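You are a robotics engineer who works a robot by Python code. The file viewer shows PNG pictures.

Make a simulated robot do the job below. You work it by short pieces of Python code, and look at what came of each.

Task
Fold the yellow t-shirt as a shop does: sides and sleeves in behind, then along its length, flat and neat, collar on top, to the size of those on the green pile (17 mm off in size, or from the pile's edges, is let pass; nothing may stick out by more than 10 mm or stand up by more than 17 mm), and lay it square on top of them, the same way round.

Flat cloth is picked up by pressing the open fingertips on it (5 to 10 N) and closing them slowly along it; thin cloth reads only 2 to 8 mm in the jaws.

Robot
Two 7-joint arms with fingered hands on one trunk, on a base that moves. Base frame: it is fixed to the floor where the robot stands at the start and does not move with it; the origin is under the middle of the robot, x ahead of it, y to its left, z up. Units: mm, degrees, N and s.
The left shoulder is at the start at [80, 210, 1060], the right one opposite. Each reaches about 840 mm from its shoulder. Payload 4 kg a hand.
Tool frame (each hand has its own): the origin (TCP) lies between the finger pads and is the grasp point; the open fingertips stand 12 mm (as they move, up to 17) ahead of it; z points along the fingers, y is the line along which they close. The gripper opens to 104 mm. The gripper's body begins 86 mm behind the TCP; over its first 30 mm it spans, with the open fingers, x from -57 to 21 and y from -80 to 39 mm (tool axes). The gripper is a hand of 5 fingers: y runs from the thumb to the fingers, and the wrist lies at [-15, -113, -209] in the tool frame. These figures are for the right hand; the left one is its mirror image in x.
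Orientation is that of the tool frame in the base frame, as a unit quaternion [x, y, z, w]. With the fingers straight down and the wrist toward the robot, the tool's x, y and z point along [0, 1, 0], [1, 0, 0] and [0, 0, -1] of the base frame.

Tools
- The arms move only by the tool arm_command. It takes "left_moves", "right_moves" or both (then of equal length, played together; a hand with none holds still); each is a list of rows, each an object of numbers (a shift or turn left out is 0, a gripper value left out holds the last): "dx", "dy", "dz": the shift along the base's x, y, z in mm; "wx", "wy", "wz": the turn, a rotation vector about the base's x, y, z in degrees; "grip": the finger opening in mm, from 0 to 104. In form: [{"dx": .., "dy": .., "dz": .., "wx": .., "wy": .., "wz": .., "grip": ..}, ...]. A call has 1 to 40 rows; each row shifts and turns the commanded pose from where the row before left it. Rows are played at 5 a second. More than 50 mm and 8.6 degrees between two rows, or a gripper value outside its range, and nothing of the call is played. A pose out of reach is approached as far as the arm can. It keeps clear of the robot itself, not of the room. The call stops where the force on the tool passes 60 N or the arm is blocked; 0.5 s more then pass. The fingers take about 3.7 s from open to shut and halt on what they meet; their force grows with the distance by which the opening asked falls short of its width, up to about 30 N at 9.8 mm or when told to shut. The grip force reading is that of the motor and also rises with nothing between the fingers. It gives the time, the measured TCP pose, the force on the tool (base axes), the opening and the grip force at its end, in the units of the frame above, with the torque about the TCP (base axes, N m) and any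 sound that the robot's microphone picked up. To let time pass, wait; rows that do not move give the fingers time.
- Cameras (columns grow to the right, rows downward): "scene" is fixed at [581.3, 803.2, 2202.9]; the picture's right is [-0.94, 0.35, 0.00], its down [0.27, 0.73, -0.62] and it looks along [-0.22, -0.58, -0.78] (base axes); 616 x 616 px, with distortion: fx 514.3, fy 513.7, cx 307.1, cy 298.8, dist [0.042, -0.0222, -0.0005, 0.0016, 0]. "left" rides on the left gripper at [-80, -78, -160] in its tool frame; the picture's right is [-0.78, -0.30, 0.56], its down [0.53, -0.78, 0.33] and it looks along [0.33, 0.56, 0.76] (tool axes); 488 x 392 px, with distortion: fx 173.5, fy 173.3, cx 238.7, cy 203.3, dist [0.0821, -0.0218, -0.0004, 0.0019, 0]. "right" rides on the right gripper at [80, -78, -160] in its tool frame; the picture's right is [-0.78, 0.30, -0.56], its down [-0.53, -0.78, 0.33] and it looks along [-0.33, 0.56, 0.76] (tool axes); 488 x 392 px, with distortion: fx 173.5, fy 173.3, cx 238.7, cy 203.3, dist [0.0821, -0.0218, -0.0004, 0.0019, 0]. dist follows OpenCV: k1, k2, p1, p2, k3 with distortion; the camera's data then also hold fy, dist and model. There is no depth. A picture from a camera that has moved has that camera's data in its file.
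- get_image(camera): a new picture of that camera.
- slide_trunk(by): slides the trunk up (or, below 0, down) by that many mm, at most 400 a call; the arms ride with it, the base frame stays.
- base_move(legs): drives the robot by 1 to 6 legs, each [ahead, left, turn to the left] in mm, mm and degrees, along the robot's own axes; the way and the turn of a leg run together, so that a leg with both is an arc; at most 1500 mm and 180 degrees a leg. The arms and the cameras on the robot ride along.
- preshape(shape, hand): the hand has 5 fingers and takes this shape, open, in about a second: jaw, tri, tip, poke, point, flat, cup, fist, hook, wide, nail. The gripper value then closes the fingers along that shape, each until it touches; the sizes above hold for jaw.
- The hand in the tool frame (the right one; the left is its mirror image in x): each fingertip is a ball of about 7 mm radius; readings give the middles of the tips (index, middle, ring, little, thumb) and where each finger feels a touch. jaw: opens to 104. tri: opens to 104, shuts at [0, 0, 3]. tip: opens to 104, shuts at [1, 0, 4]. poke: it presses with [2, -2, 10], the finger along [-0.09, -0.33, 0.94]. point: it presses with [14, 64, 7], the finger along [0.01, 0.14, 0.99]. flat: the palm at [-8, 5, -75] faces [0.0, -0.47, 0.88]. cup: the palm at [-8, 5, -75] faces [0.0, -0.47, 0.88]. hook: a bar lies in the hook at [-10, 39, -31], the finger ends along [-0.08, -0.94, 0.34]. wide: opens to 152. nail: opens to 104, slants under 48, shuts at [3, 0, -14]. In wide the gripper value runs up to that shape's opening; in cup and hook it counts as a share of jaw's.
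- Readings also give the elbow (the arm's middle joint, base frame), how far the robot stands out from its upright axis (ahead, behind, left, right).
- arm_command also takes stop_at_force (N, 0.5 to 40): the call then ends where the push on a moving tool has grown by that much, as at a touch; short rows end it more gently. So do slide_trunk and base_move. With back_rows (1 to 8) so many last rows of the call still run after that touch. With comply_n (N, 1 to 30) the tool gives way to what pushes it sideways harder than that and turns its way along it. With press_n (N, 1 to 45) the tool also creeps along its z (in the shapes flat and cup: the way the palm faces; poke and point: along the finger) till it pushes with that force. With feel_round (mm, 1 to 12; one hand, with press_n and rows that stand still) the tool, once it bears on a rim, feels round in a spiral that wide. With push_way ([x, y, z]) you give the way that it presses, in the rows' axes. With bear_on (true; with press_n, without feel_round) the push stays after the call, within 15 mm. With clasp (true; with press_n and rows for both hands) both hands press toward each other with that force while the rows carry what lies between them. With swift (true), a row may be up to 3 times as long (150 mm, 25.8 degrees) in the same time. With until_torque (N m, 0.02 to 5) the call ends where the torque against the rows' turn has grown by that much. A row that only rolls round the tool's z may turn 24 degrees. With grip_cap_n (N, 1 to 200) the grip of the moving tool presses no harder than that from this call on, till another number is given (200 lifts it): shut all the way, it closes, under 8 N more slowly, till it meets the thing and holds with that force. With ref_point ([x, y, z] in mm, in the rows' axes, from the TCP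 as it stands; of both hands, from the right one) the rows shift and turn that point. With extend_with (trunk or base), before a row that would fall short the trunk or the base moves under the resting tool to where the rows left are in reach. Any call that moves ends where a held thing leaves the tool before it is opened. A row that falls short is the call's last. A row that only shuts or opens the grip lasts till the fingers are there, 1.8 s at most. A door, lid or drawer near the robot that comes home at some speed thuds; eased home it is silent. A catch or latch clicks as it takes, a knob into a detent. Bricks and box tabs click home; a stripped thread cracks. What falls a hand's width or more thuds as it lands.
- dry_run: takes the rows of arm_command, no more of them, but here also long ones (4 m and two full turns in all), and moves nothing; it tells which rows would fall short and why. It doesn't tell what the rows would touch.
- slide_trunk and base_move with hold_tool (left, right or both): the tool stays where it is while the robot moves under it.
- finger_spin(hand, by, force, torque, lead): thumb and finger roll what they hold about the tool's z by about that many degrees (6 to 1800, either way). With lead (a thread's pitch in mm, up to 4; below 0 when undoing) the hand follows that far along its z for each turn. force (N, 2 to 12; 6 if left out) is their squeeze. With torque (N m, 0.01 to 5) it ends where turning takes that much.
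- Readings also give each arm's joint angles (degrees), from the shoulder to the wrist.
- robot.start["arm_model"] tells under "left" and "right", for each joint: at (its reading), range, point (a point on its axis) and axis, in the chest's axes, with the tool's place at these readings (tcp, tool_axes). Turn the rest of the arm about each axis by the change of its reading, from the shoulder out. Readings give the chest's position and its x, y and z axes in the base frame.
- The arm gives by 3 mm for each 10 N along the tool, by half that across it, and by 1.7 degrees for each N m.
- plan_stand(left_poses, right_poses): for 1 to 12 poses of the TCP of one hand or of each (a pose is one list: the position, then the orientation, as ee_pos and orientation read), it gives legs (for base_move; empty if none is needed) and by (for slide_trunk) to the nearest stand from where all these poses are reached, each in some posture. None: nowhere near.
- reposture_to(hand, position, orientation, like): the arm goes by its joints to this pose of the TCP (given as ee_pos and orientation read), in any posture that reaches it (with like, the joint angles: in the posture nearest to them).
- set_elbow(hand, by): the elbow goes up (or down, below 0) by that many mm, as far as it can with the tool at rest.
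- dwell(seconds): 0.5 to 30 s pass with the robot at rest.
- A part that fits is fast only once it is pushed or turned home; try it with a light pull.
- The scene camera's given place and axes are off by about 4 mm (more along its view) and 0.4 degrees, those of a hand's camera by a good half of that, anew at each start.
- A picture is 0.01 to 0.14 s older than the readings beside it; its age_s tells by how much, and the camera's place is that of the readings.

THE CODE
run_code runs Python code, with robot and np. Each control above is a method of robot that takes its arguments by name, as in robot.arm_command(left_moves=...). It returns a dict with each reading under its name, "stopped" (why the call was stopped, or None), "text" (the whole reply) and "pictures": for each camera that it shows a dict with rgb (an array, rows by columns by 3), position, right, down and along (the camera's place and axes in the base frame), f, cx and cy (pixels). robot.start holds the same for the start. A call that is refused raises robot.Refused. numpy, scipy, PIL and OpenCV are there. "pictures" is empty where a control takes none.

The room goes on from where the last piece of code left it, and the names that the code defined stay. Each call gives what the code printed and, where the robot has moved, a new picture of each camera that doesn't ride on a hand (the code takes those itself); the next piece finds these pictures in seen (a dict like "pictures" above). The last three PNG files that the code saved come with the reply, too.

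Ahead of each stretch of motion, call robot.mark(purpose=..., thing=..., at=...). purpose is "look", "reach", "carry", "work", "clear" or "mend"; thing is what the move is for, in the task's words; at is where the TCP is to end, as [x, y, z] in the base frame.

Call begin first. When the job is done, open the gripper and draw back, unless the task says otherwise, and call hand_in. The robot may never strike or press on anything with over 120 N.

Request:
begin()

```text
The code runs in /workdir/runs/start0.
time: 0.0
left_ee_pos: [570.6, 143.1, 1107.9]
left_orientation: [0.708, 0.707, 0.0, -0.001]
left_wrist_force: [0.0, 0.0, 0.0]
left_moment: [0.0, 0.0, 0.0]
left_opening: 103.7
left_finger_force: 0.1
left_shape: jaw
left_fingertips: [[-6.9, 58.9, 3.3], [11.4, 58.9, 3.7], [28.1, 59.3, 0.0], [42.8, 56.8, -18.3], [0.5, -58.4, 1.9]]
left_joint angles: [-40.8, 103.2, 49.0, 73.3, -70.2, -101.3, -28.0]
left_elbow: [294.0, 6.0, 1116.0]
right_ee_pos: [493.7, -327.4, 1134.1]
right_orientation: [0.707, 0.707, 0.0, -0.001]
right_wrist_force: [0.0, 0.0, 0.0]
right_moment: [0.0, 0.0, 0.0]
right_opening: 103.7
right_finger_force: 0.0
right_shape: jaw
right_fingertips: [[5.7, 57.4, 2.5], [-10.9, 59.3, 4.3], [-27.7, 58.6, -1.1], [-43.1, 56.7, -19.2], [0.4, -59.0, 2.4]]
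right_joint angles: [50.6, 98.7, -31.5, 80.6, 68.4, -115.4, 19.5]
right_elbow: [262.0, -448.0, 1089.0]
trunk travel left (down, up): [-435.0, 405.0]
robot x, y, heading: [-2.3, 2.4, 0.2]
stands out: [650.0, 270.0, 300.0, 520.0]
chest position: [3.1, -1.3, 1060.0]
chest axes: [[1.0, 0.0, -0.0029], [0.0, 1.0, 0.0013], [0.0029, -0.0013, 1.0]]
at 0 s; pictures: scene
```

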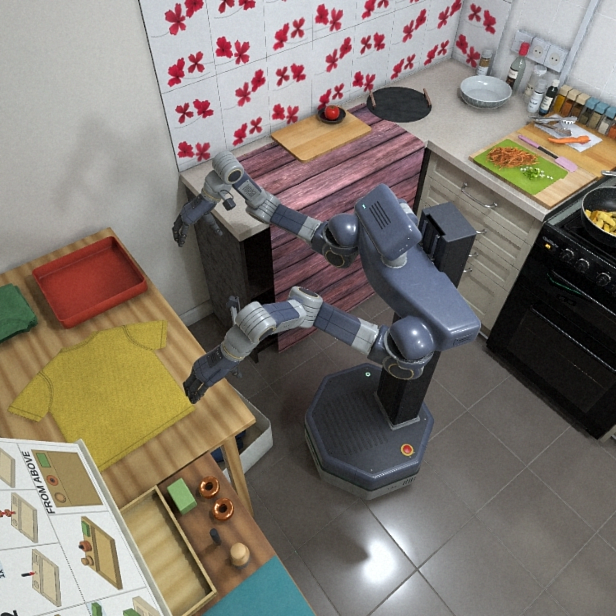

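```python
from PIL import Image
import cv2, json
print(robot.start.keys())
for k,v in robot.start.items():
    if k not in('pictures','text'): print(k,v)
P={}
for c in ['scene','left','right']:
    r=robot.get_image(camera=c)
    p=r['pictures'][c]; P[c]=p
    print({k:v for k,v in p.items() if k!='rgb'})
    im=Image.fromarray(p['rgb']); im=im.resize((im.width*2,im.height*2),Image.LANCZOS); im.save(f'{c}0.png')
P0=P
```

```text
dict_keys(['stopped', 'text', 'time', 'left_ee_pos', 'left_orientation', 'left_wrist_force', 'left_moment', 'left_opening', 'left_finger_force', 'left_shape', 'left_fingertips', 'left_joint angles', 'left_elbow', 'right_ee_pos', 'right_orientation', 'right_wrist_force', 'right_moment', 'right_opening', 'right_finger_force', 'right_shape', 'right_fingertips', 'right_joint angles', 'right_elbow', 'trunk travel left (down, up)', 'robot x, y, heading', 'stands out', 'chest position', 'chest axes', 'pictures', 'arm_model'])
stopped None
time 0.0
left_ee_pos [570.6, 143.1, 1107.9]
left_orientation [0.708, 0.707, 0.0, -0.001]
left_wrist_force [0.0, 0.0, 0.0]
left_moment [0.0, 0.0, 0.0]
left_opening 103.7
left_finger_force 0.1
left_shape jaw
left_fingertips [[-6.9, 58.9, 3.3], [11.4, 58.9, 3.7], [28.1, 59.3, 0.0], [42.8, 56.8, -18.3], [0.5, -58.4, 1.9]]
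left_joint angles [-40.8, 103.2, 49.0, 73.3, -70.2, -101.3, -28.0]
left_elbow [294.0, 6.0, 1116.0]
right_ee_pos [493.7, -327.4, 1134.1]
right_orientation [0.707, 0.707, 0.0, -0.001]
right_wrist_force [0.0, 0.0, 0.0]
right_moment [0.0, 0.0, 0.0]
right_opening 103.7
right_finger_force 0.0
right_shape jaw
right_fingertips [[5.7, 57.4, 2.5], [-10.9, 59.3, 4.3], [-27.7, 58.6, -1.1], [-43.1, 56.7, -19.2], [0.4, -59.0, 2.4]]
right_joint angles [50.6, 98.7, -31.5, 80.6, 68.4, -115.4, 19.5]
right_elbow [262.0, -448.0, 1089.0]
trunk travel left (down, up) [-435.0, 405.0]
robot x, y, heading [-2.3, 2.4, 0.2]
stands out [650.0, 270.0, 300.0, 520.0]
chest position [3.1, -1.3, 1060.0]
chest axes [[1.0, 0.0, -0.0029], [0.0, 1.0, 0.0013], [0.0029, -0.0013, 1.0]]
arm_model {'left': {'at': [-40.77, 103.23, 48.96, 73.35, -70.22, -101.29, -27.99], 'range': [[-107.0, 107.0], [-66.0, 124.0], [-147.0, 147.0], [2.0, 147.0], [-164.0, 164.0], [-115.0, 115.0], [-172.0, 172.0]], 'point': [[76.8, 211.4, 70.1], [77.0, 211.4, 0.1], [143.2, 154.2, 20.9], [290.4, 7.3, 56.8], [333.4, 67.5, 121.2], [450.1, 161.3, 259.7], [492.4, 161.2, 204.0]], 'axis': [[-0.0029, 0.0013, 1.0], [-0.653, -0.7573, -0.0009], [-0.7366, 0.6354, -0.2318], [-0.5616, -0.3836, 0.7331], [-0.5722, -0.46, -0.679], [0.3724, -0.8834, 0.2846], [-0.6045, 0.0018, 0.7966]], 'slides': [False, False, False, False, False, False, False], 'tcp': [564.2, 145.9, 50.9], 'tool_axes': [[0.0016, 1.0, -0.001], [1.0, -0.0016, 0.0034], [0.0034, -0.001, -1.0]]}, 'right': {'at': [50.57, 98.68, -31.51, 80.58, 68.39, -115.44, 19.48], 'range': [[-107.0, 107.0], [-66.0, 124.0], [-147.0, 147.0], [2.0, 147.0], [-164.0, 164.0], [-115.0, 115.0], [-172.0, 172.0]], 'point': [[76.8, -208.6, 70.6], [77.0, -208.6, 0.6], [133.4, -277.4, 14.4], [258.8, -446.3, 29.8], [287.6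, -400.9, 111.8], [372.8, -339.3, 286.6], [415.2, -339.4, 230.9]], 'axis': [[0.0029, -0.0013, -1.0], [-0.7724, -0.6351, -0.0014], [0.6274, -0.7634, 0.1537], [-0.7101, -0.4798, 0.5152], [0.4179, 0.3017, 0.8569], [0.2652, -0.9427, 0.2025], [0.6051, -0.0008, -0.7961]], 'slides': [False, False, False, False, False, False, False], 'tcp': [487.2, -324.5, 77.9], 'tool_axes': [[0.0002, 1.0, -0.0008], [1.0, -0.0002, 0.0041], [0.0041, -0.0008, -1.0]]}}
{'position': array([ 581.3,  803.2, 2202.9]), 'right': array([-0.9381,  0.3463,  0.    ]), 'down': array([ 0.2713,  0.7348, -0.6217]), 'along': array([-0.2153, -0.5832, -0.7833]), 'f': 514.3, 'cx': 307.1, 'cy': 298.8, 'fy': 513.7, 'dist': array([ 0.042 , -0.0222, -0.0005,  0.0016,  0.    ]), 'model': 'radial', 'age_s': 0.052}
{'position': array([ 493.7,   62.5, 1268.2]), 'right': array([-0.2992, -0.7753, -0.5562]), 'down': array([-0.7765,  0.5366, -0.3303]), 'along': array([ 0.5545,  0.3331, -0.7626]), 'f': 173.5, 'cx': 238.7, 'cy': 203.3, 'fy': 173.3, 'dist': array([ 0.0821, -0.0218, -0.0004,  0.0019,  0.    ]), 'model': 'radial', 'age_s': 0.03}
{'position': array([ 414.8, -246.3, 1294. ]), 'right': array([ 0.2965, -0.7768,  0.5556]), 'down': array([-0.778 , -0.534 , -0.3312]), 'along': array([ 0.554 , -0.3341, -0.7626]), 'f': 173.5, 'cx': 238.7, 'cy': 203.3, 'fy': 173.3, 'dist': array([ 0.0821, -0.0218, -0.0004,  0.0019,  0.    ]), 'model': 'radial', 'age_s': 0.046}
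at 0 s; pictures: scene0.png, left0.png, right0.png
```

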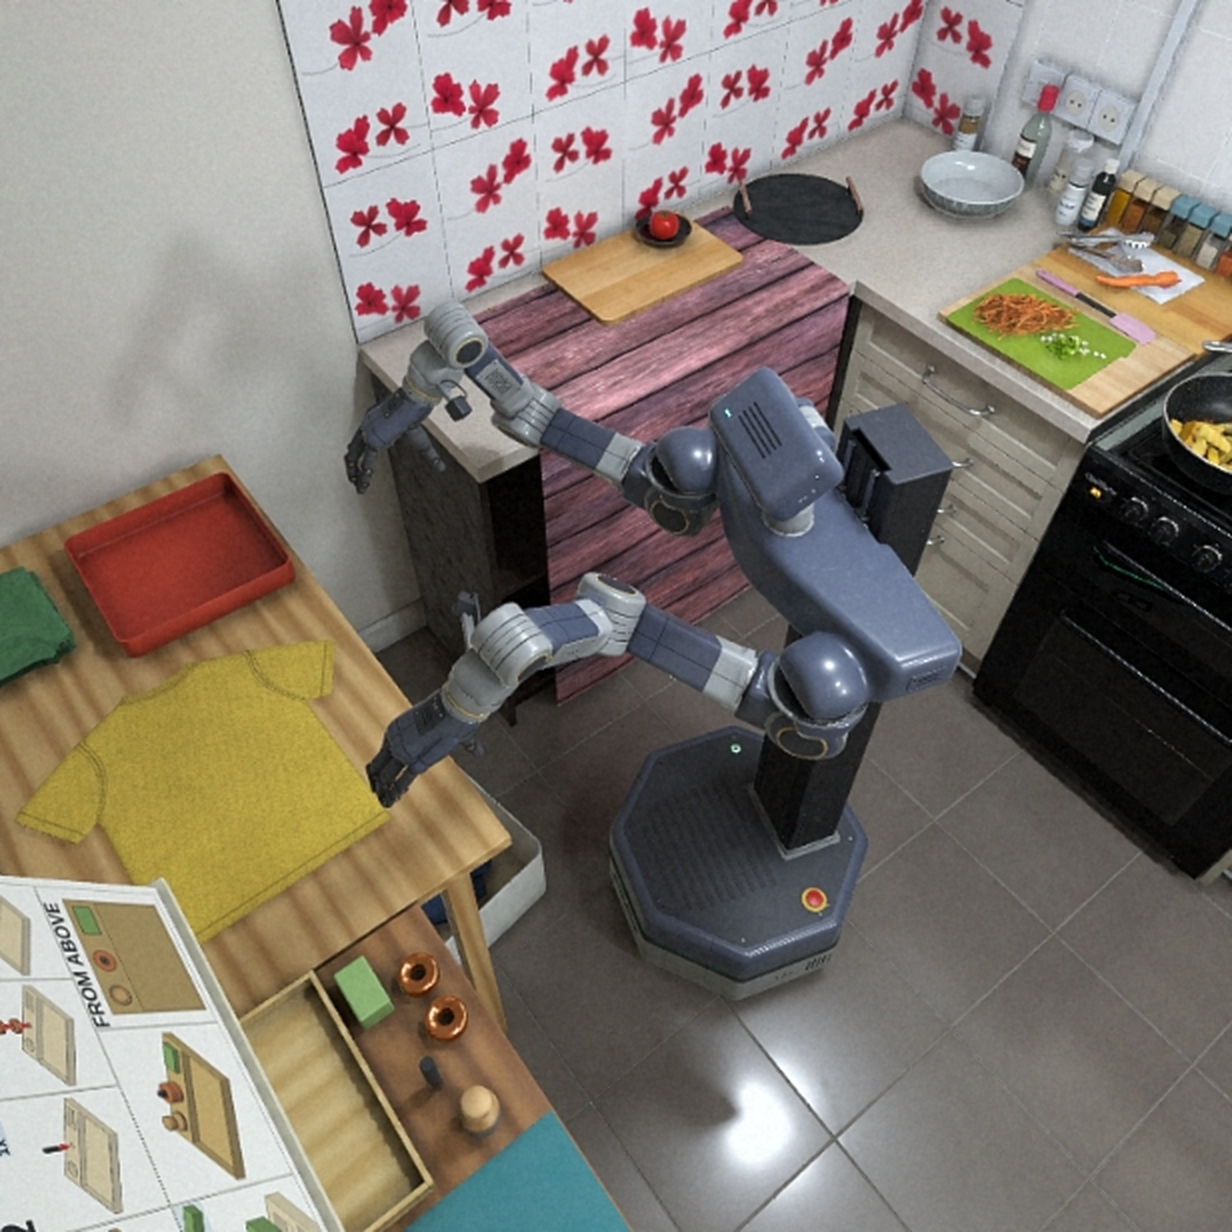

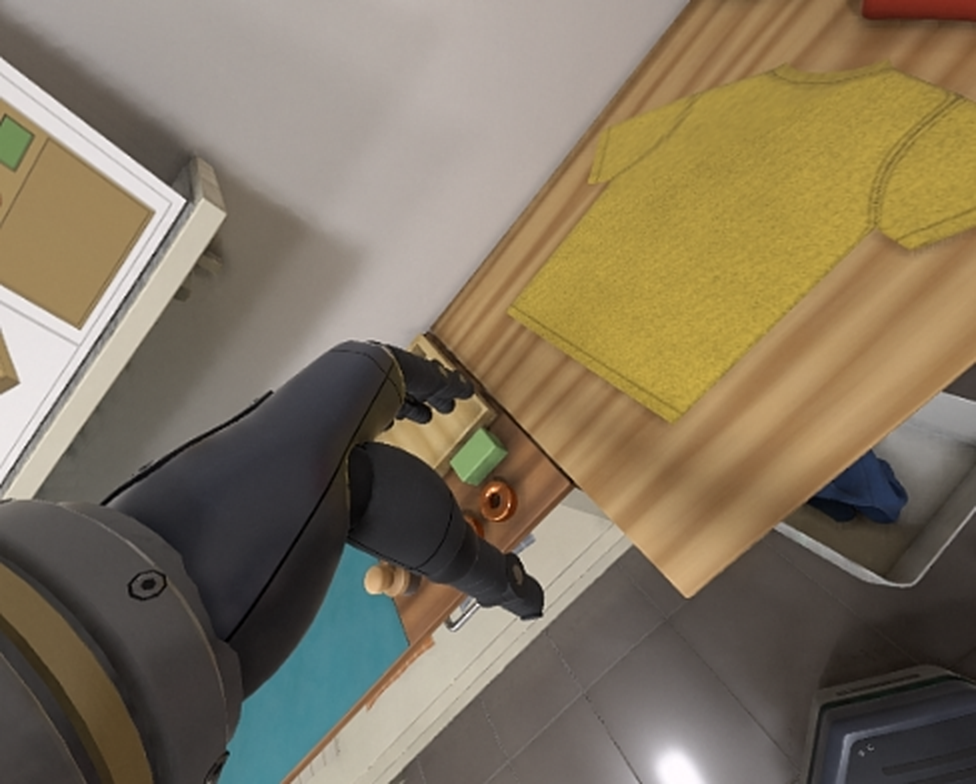

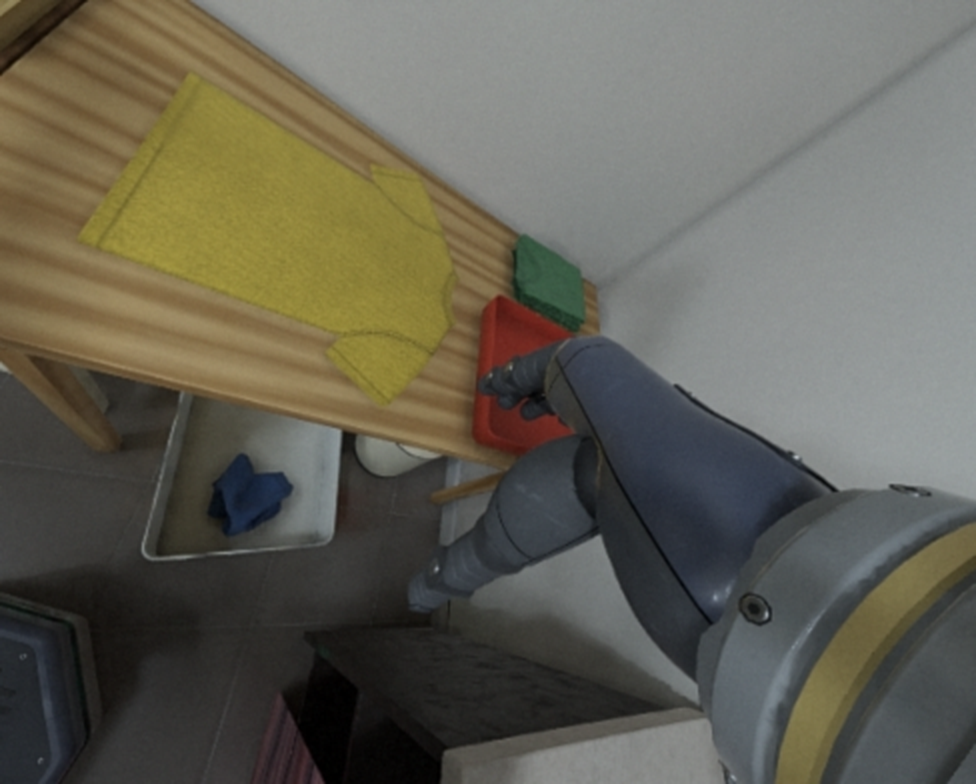

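```python
def Kof(p): return np.array([[p['f'],0,p['cx']],[0,p['fy'],p['cy']],[0,0,1.]])
def Rof(p): return np.array([p['right'],p['down'],p['along']])
def ray(p,u,v):
    n=cv2.undistortPointsIter(np.array([[[u,v]]],float),Kof(p),np.array(p['dist']),None,None,(3,100,1e-9))[0,0]
    d=Rof(p).T@np.array([n[0],n[1],1]); return np.array(p['position'],float),d/np.linalg.norm(d)
def onz(p,u,v,z):
    o,d=ray(p,u,v); return o+d*(z-o[2])/d[2]
def proj(p,X):
    X=np.asarray(X,float).reshape(-1,3)
    c=(X-p['position'])@Rof(p).T
    x=c[:,0]/c[:,2]; y=c[:,1]/c[:,2]; k1,k2,p1,p2,k3=p['dist']; r2=x*x+y*y
    f=1+k1*r2+k2*r2*r2
    xd=x*f+2*p1*x*y+p2*(r2+2*x*x); yd=y*f+p1*(r2+2*y*y)+2*p2*x*y
    uv=np.stack([p['f']*xd+p['cx'],p['fy']*yd+p['cy']],1)
    uv[(c[:,2]<=0)|(r2>4.0)]=-1000
    return uv
def tri(obs):
    A=np.zeros((3,3));b=np.zeros(3);R=[]
    for p,u,v in obs:
        o,d=ray(p,u,v);M=np.eye(3)-np.outer(d,d);A+=M;b+=M@o;R.append((o,M))
    X=np.linalg.solve(A,b); return X,[round(float(np.linalg.norm(M@(X-o))),1) for o,M in R]
h=lambda x:(x+0.5)/2-0.5
def T(**k): return tri([(P0[c],h(v[0]),h(v[1])) for c,v in k.items()])
print('hem near',T(scene=(390,820),left=(675,422),right=(79,238)))
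print('hem far',T(left=(507,312),right=(192,72)))
print('far sleeve a',T(scene=(17,820),left=(606,128),right=(420,172)))
print('far sleeve b',T(scene=(79,843),left=(588,183),right=(371,165)))
print('near sleeve a',T(scene=(333,641),right=(387,404)))
print('near sleeve b',T(scene=(331,694),left=(912,250),right=(327,351)))
print('table corner',T(scene=(511,838),left=(688,597)))
print('collar',T(scene=(195,662),left=(888,63),right=(452,325)))
print('collar',T(scene=(125,699),left=(782,65),right=(455,272)))
```

```text
hem near (array([647.31962915,  41.49218608, 816.0388838 ]), [7.6, 10.8, 6.4])
hem far (array([939.04518226, 135.88963216, 837.40805919]), [0.8, 0.8])
far sleeve a (array([1156.16369343, -146.61158348,  825.14608642]), [8.2, 12.2, 6.6])
far sleeve b (array([1076.9481996 ,  -77.06669927,  820.5283607 ]), [5.0, 7.1, 3.0])
near sleeve a (array([ 672.87934781, -313.42438349,  808.45765376]), [1.5, 1.5])
near sleeve b (array([ 688.4057743 , -207.23157174,  819.77524043]), [8.0, 10.6, 3.4])
table corner (array([488.75903817, 124.82926058, 793.17967871]), [5.1, 5.1])
collar (array([ 886.45511994, -347.32544249,  819.19968589]), [7.2, 9.6, 3.5])
collar (array([ 992.54071087, -305.3353347 ,  827.34401245]), [8.3, 12.7, 5.4])
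at 0 s; pictures: none, as the robot has not moved
```

```python
from PIL import ImageDraw
def topdown(p,z,x0,x1,y0,y1,s=1.0,grid=100,name=None):
    # image: up = +x, left = +y
    xs=np.arange(x1,x0,-1/s); ys=np.arange(y1,y0,-1/s)
    Y,X=np.meshgrid(ys,xs)
    uv=proj(p,np.stack([X.ravel(),Y.ravel(),np.full(X.size,z)],1)).astype(np.float32)
    im=cv2.remap(p['rgb'],uv[:,0].reshape(X.shape),uv[:,1].reshape(X.shape),cv2.INTER_CUBIC)
    I=Image.fromarray(im)
    if grid:
        d=ImageDraw.Draw(I,'RGBA')
        for x in range(int(np.ceil(x0/grid)*grid),int(x1)+1,grid):
            d.line([(0,(x1-x)*s),(I.width,(x1-x)*s)],fill=(255,255,255,70)); d.text((2,(x1-x)*s),str(x),fill=(0,255,255,255))
        for y in range(int(np.ceil(y0/grid)*grid),int(y1)+1,grid):
            d.line([((y1-y)*s,0),((y1-y)*s,I.height)],fill=(255,255,255,70)); d.text(((y1-y)*s+2,2),str(y),fill=(0,255,255,255))
    if name: I.save(name)
    return I
for c in P0: topdown(P0[c],820,400,1350,-850,450,0.9,name=f'td_{c}.png')
```

```text
at 0 s; pictures: td_scene.png, td_left.png, td_right.png
```

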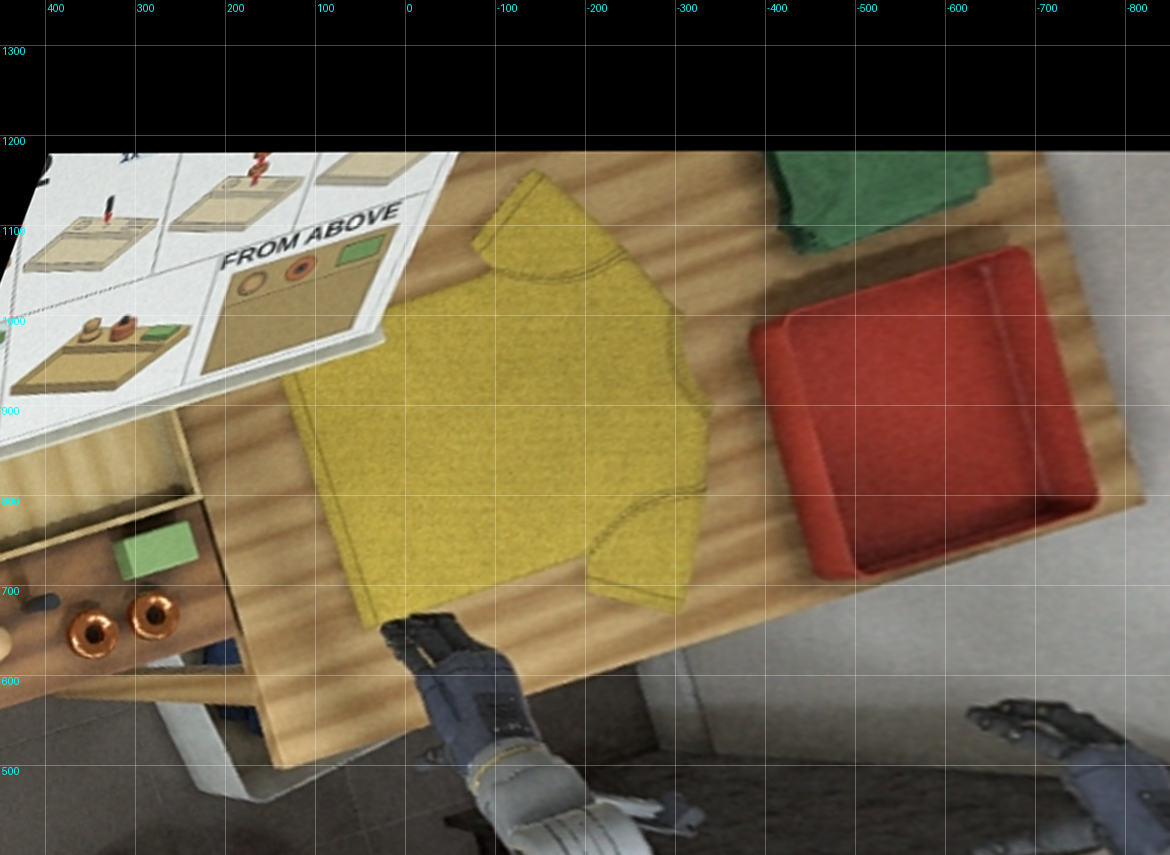

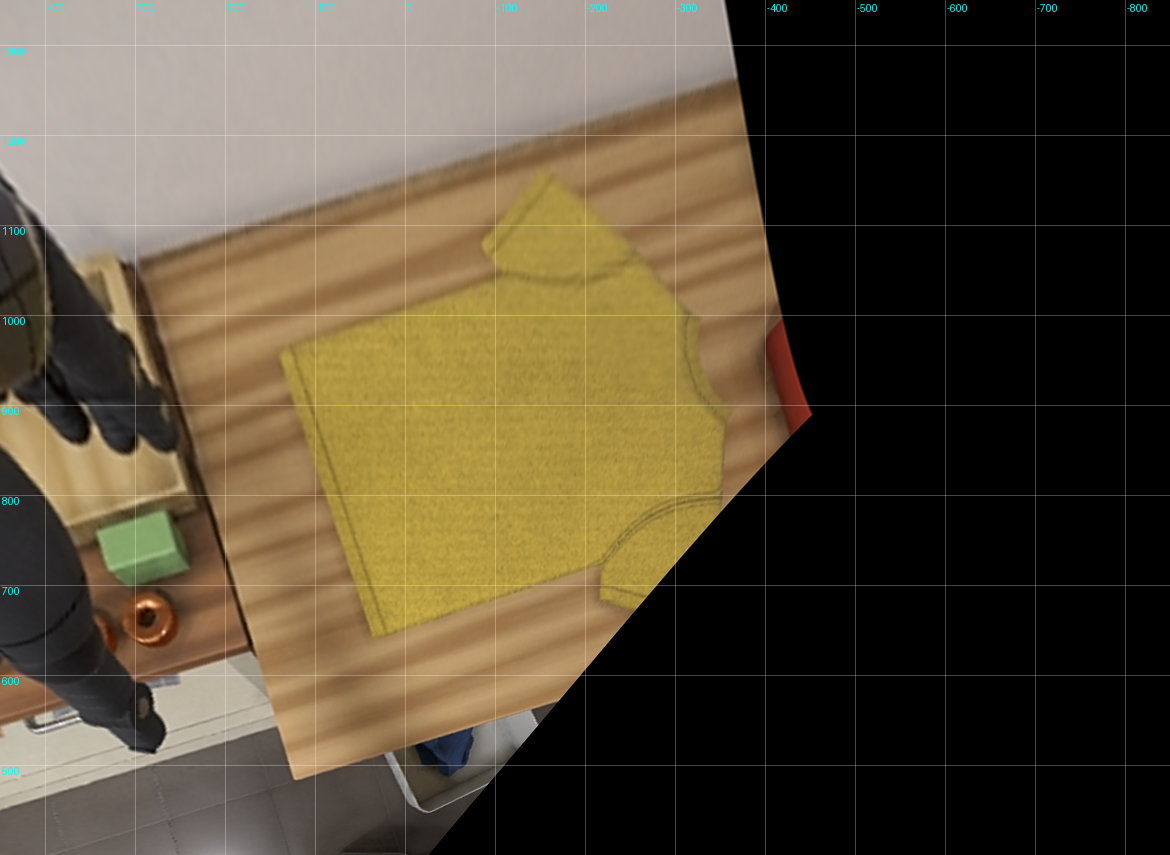

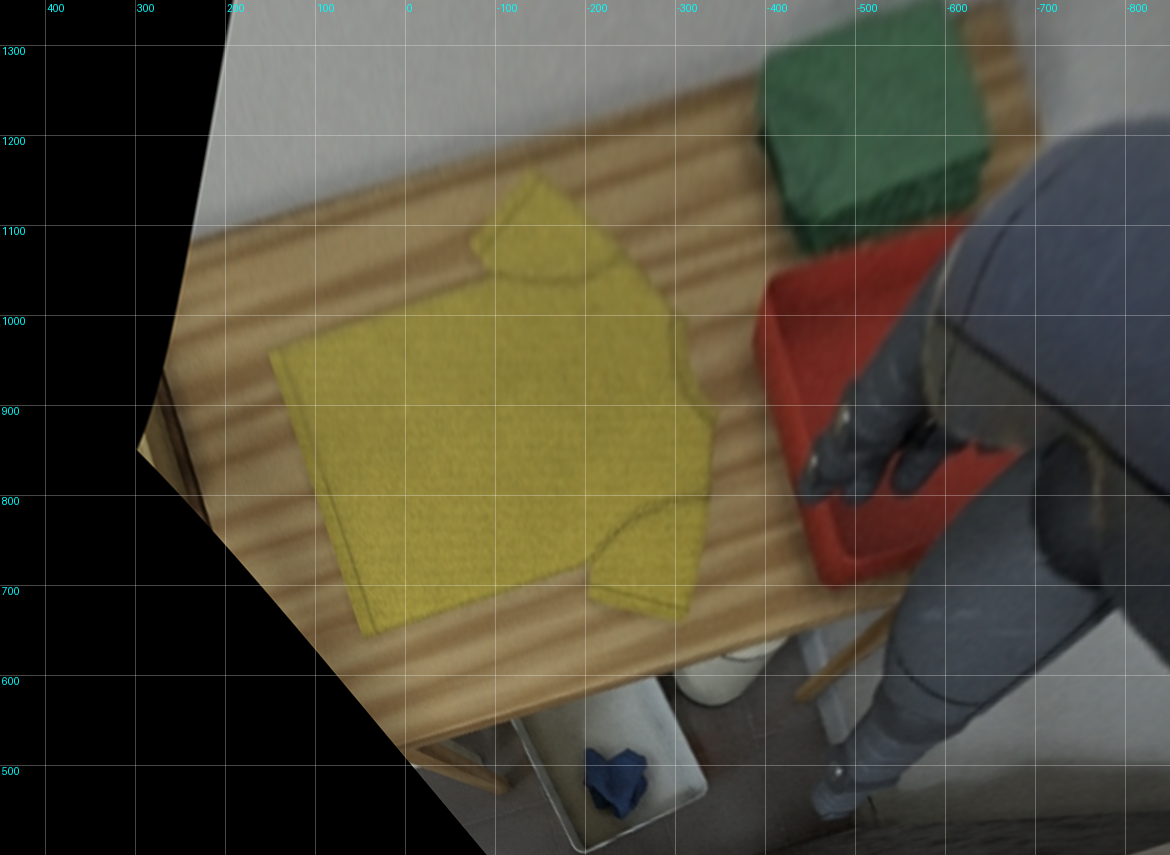

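```python
def avgpic(c,n=6):
    ims=[]
    for i in range(n):
        p=robot.get_image(camera=c)['pictures'][c]; ims.append(p['rgb'].astype(np.float32))
    p=dict(p); p['rgb']=np.clip(np.mean(ims,0)+.5,0,255).astype(np.uint8); return p
P0={c:avgpic(c) for c in ['scene','left','right']}
def ymask(I):
    a=np.asarray(I).astype(np.float32)+1
    R,G,B=a[...,0],a[...,1],a[...,2]
    return ((G-B)/(G+B))+ (G/R-0.8)*1.0
for z in range(810,860,5):
    A=ymask(topdown(P0['left'],z,600,1180,-200,200,1,grid=0)); B=ymask(topdown(P0['right'],z,600,1180,-200,200,1,grid=0))
    A=cv2.GaussianBlur(A,(0,0),3);B=cv2.GaussianBlur(B,(0,0),3)
    A=(A-A.mean())/A.std();B=(B-B.mean())/B.std()
    print(z,(A*B).mean())
def crop(p,u0,v0,u1,v1,s,name,gain=1.0):
    a=np.clip(p['rgb'][v0:v1,u0:u1].astype(float)*gain,0,255).astype(np.uint8)
    Image.fromarray(a).resize(((u1-u0)*s,(v1-v0)*s),Image.BICUBIC).save(name)
crop(P0['right'],200,100,310,190,10,'a.png',1.8)
crop(P0['scene'],0,260,190,480,5,'b.png',1.2)
crop(P0['left'],240,0,488,230,5,'c.png',1.2)
```

```text
810 0.9375862
815 0.9540176
820 0.9688199
825 0.9814323
830 0.9904775
835 0.9946817
840 0.9932565
845 0.9864273
850 0.975332
855 0.96111894
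at 0 s; pictures: a.png, b.png, c.png
```

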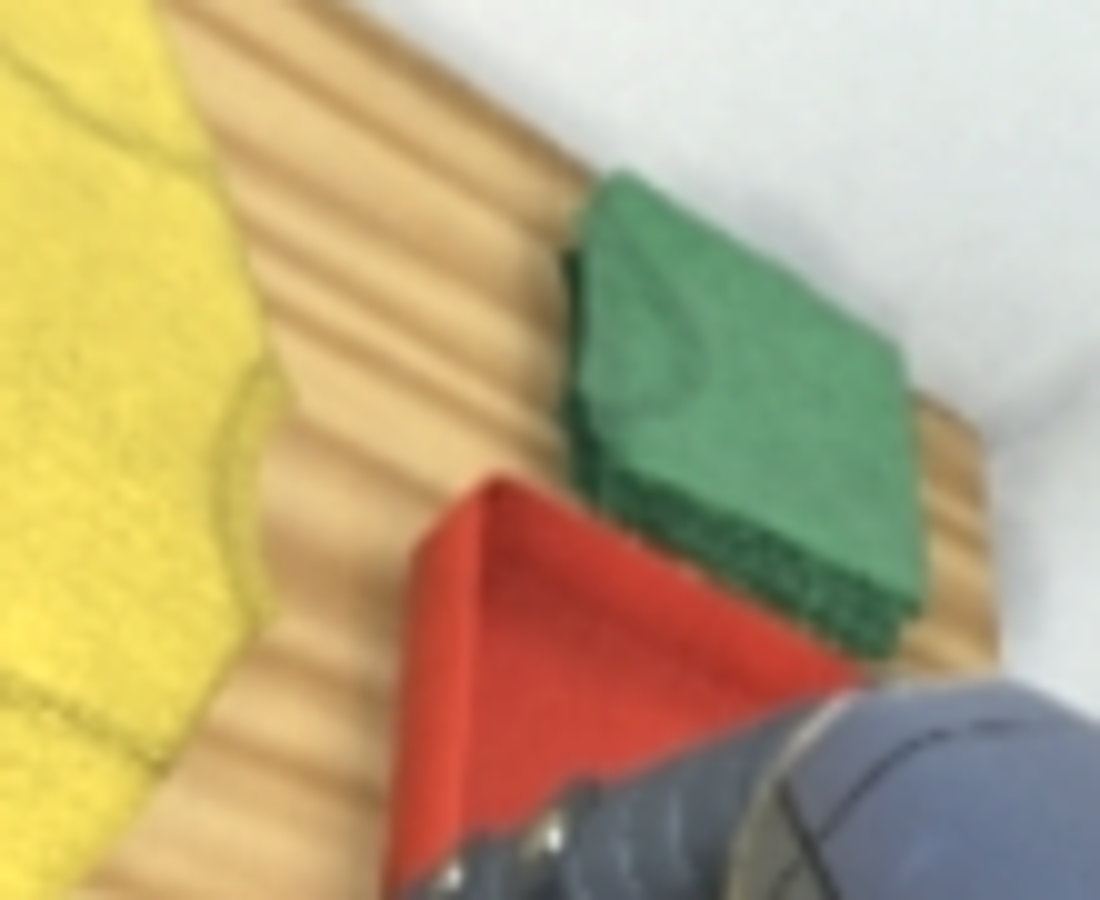

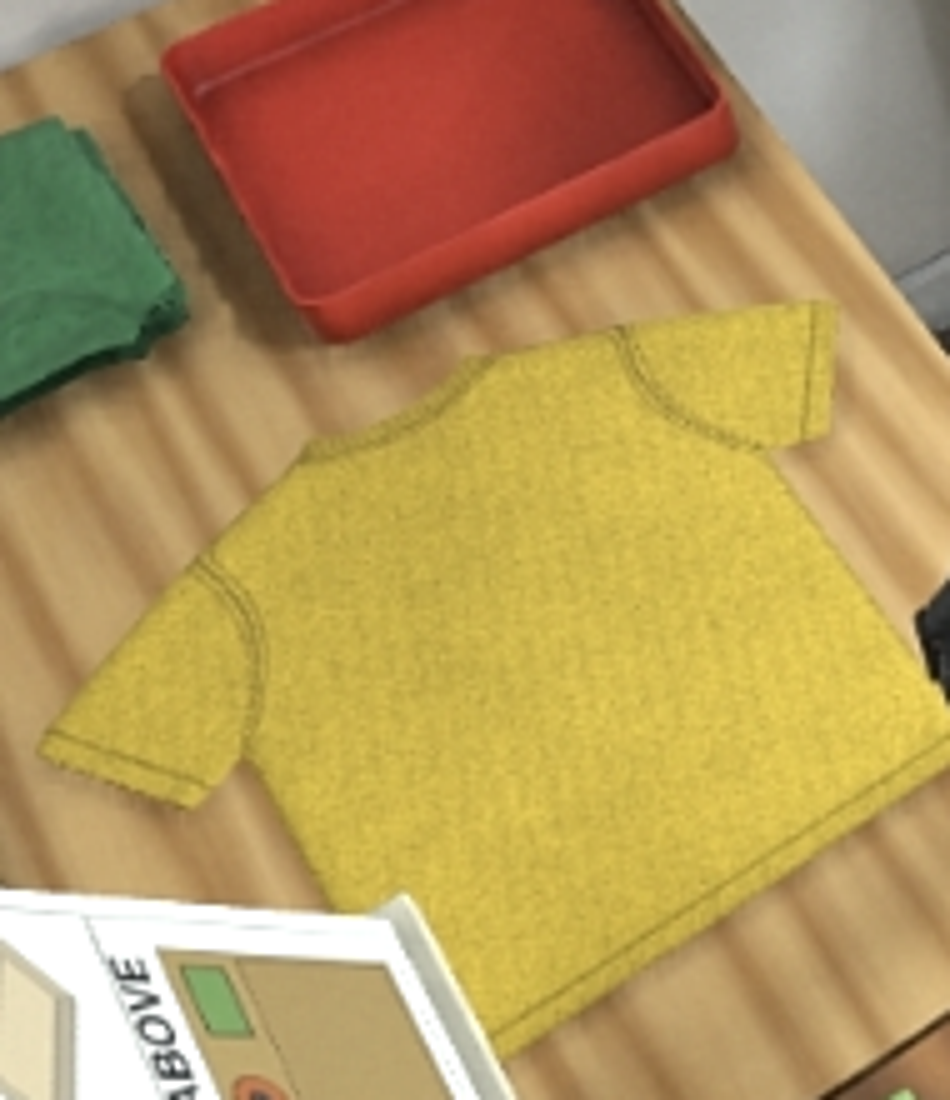

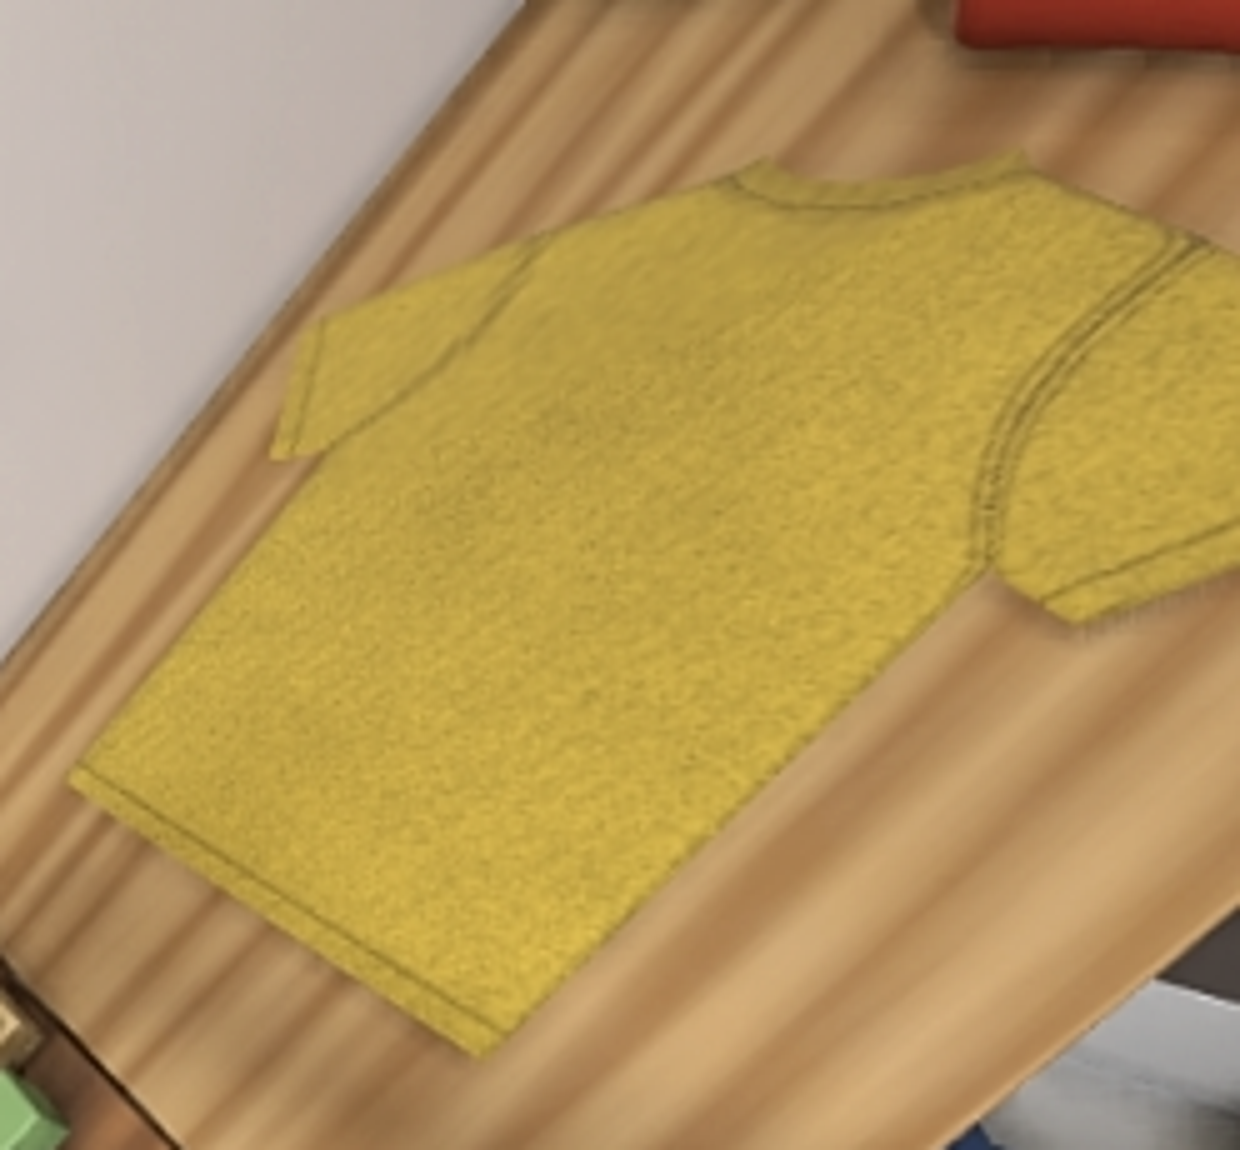

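```python
TH=np.radians(17.6)
EA=np.array([np.cos(TH),np.sin(TH),0]); EB=np.array([-np.sin(TH),np.cos(TH),0]); EZ=np.array([0,0,1.])
def W(a,b,z): return a*EA+b*EB+z*EZ
def AB(X): X=np.asarray(X,float); return np.array([X@EA,X@EB,X[...,2]]).T
def tdv(p,z,a0,a1,b0,b1,s=1.0,grid=50,name=None,gain=1.0):
    xs=a1-(np.arange(int((a1-a0)*s))+.5)/s; ys=b1-(np.arange(int((b1-b0)*s))+.5)/s
    Y,X=np.meshgrid(ys,xs)
    Pw=X.reshape(-1,1)*EA+Y.reshape(-1,1)*EB+z*EZ
    uv=proj(p,Pw).astype(np.float32)
    im=cv2.remap(p['rgb'],uv[:,0].reshape(X.shape),uv[:,1].reshape(X.shape),cv2.INTER_CUBIC)
    I=Image.fromarray(np.clip(im*float(gain),0,255).astype(np.uint8))
    if grid:
        d=ImageDraw.Draw(I,'RGBA')
        for x in range(int(np.ceil(a0/grid)*grid),int(a1)+1,grid):
            d.line([(0,(a1-x)*s),(I.width,(a1-x)*s)],fill=(255,255,255,60)); d.text((2,(a1-x)*s),str(x),fill=(0,255,255,255))
        for y in range(int(np.ceil(b0/grid)*grid),int(b1)+1,grid):
            d.line([((b1-y)*s,0),((b1-y)*s,I.height)],fill=(255,255,255,60)); d.text(((b1-y)*s+2,2),str(y),fill=(0,255,255,255))
    if name: I.save(name)
    return I
ZT=835
for c in P0: tdv(P0[c],ZT,450,1150,-1080,0,1.25,name=f'td_{c}.png',gain=1.5 if c=='right' else 1.1)
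```

```text
at 0 s; pictures: td_scene.png, td_left.png, td_right.png
```

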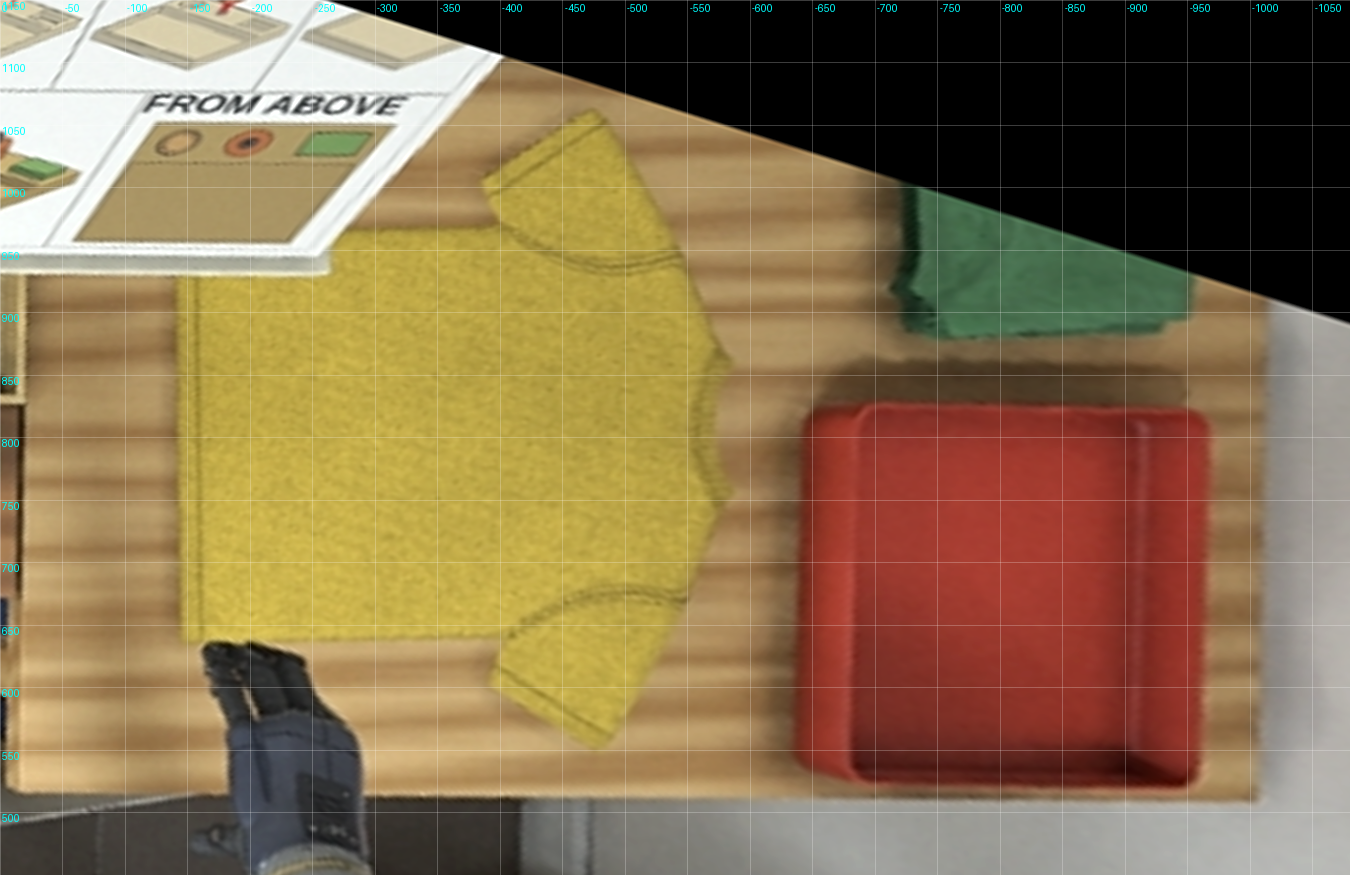

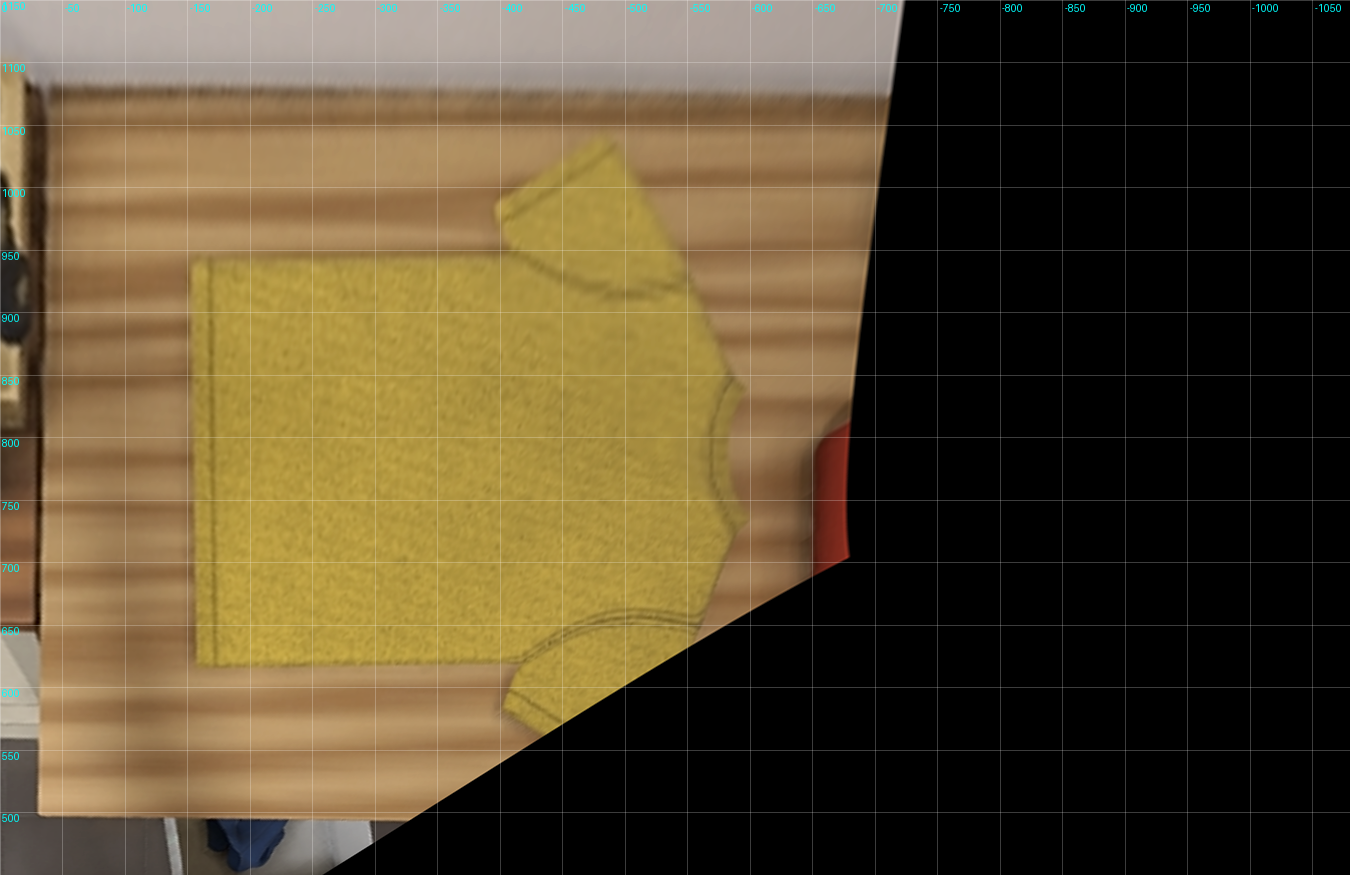

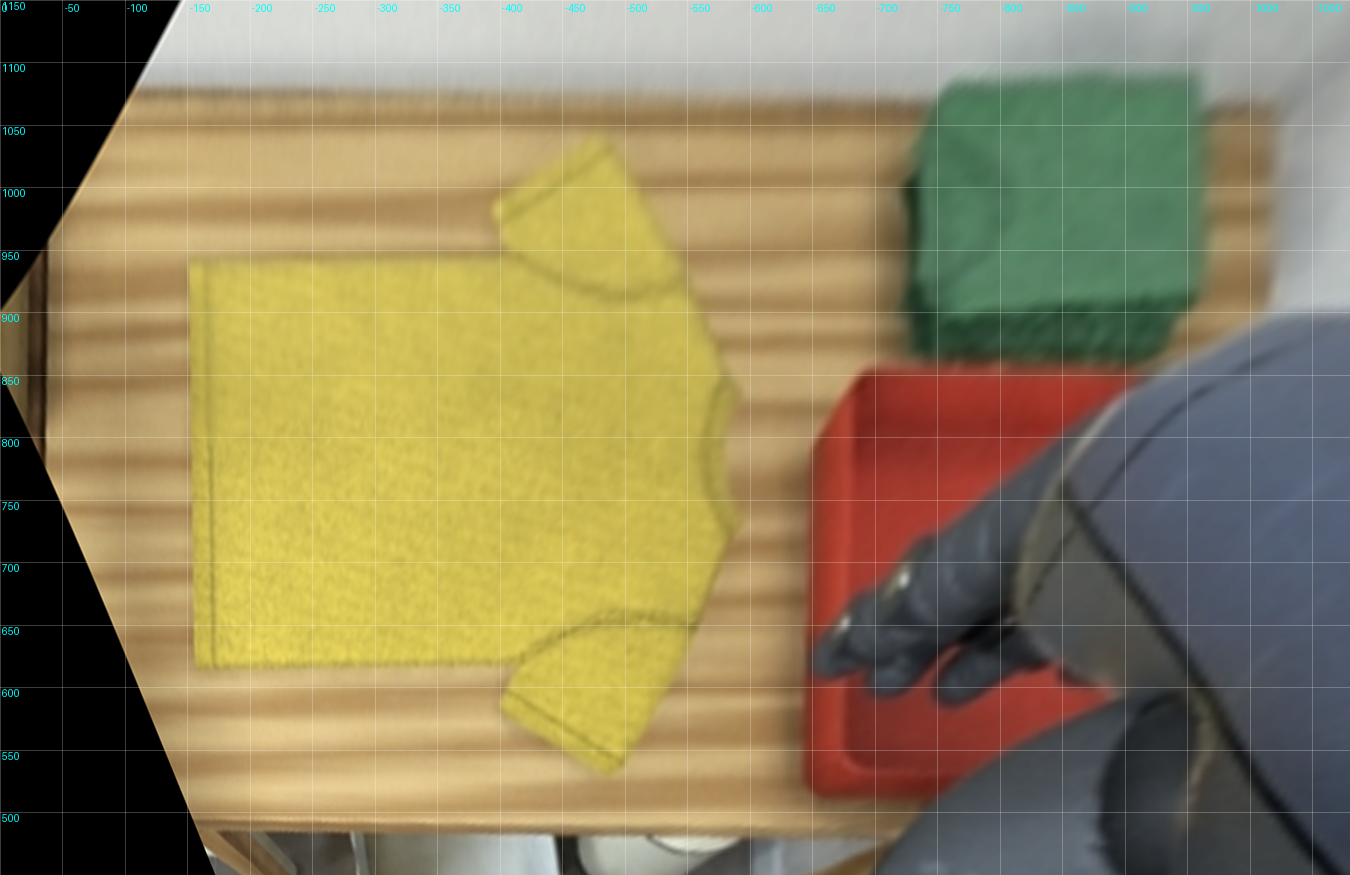

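```python
from scipy.optimize import least_squares
from scipy.spatial.transform import Rotation as Rot
def px2ab(u,v,a1=1150,b1=0,s=1.25): return a1-v/s, b1-u/s
pairs=[((182,641),(196,666)),((512,636),(520,661)),((491,682),(501,706)),((600,750),(610,775)),((688,600),(698,624)),((733,492),(745,523)),((732,366),(743,391)),((683,258),(688,283)),((594,108),(601,134)),((482,181),(493,207)),((499,226),(510,256)),((18,792),(38,816)),((625,268),(630,295)),((625,592),(634,616))]
ps=P0['scene']
uv=np.array([proj(ps,W(*px2ab(*s),ZT))[0] for s,t in pairs]); Xw=np.array([W(*px2ab(*t),ZT) for s,t in pairs])
def adj(p,x):
    q=dict(p); R=Rot.from_rotvec(np.radians(x[3:6])).as_matrix()
    q['position']=p['position']+x[:3]
    for k in('right','down','along'): q[k]=R@p[k]
    return q
def res(x): return np.r_[(proj(adj(ps,x),Xw)-uv).ravel()/0.6,x[:3]/4,x[3:]/0.4]
sol=least_squares(res,np.zeros(6)); XS=sol.x; print(XS.round(2),np.abs(res(XS)[:-6]*.6).max())
PS=adj(ps,XS); P0['sc']=PS
def TA(**k):
    X,r=tri([(P0[c],h(v[0]),h(v[1])) for c,v in k.items()]); return AB(X).round(0),r
print('bin corner L',TA(sc=(541,846),left=(908,586),right=(146,557)))
print('counter corner',TA(sc=(480,478),right=(444,749)))
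print('counter corner back',AB(onz(PS,h(361),h(348),900)), AB(onz(P0['right'],h(700),h(710),900)))
for z in (150,200,250,300): print(z,AB(onz(P0['right'],h(146),h(557),z)).round(),AB(onz(P0['right'],h(332),h(540),z)).round())
print('shelf',TA(sc=(163,880),left=(185,203)))
tdv(PS,0,-700,900,-1300,600,0.6,grid=100,name='a.png',gain=1.3)
tdv(P0['right'],0,-300,1100,-1300,300,0.7,grid=100,name='b.png',gain=2.2)
tdv(PS,900,-700,900,-1300,600,0.6,grid=100,name='c.png',gain=1.1)
```

```text
[ 0.08 -9.58 -5.33 -0.28  0.63 -0.07] 1.3773398809050263
bin corner L (array([ 328., -243.,  227.]), [4.3, 4.5, 3.3])
counter corner (array([ 183., -571.,  936.]), [3.3, 3.3])
counter corner back [  148.09829659 -1056.19438629   900.        ] [  159.79261276 -1039.33912717   900.        ]
150 [ 332. -234.  150.] [ 391. -613.  150.]
200 [ 332. -239.  200.] [ 388. -602.  200.]
250 [ 331. -245.  250.] [ 385. -591.  250.]
300 [ 331. -250.  300.] [ 382. -580.  300.]
shelf (array([ 877.,  -19., 1231.]), [0.7, 0.7])
at 0 s; pictures: a.png, b.png, c.png
```

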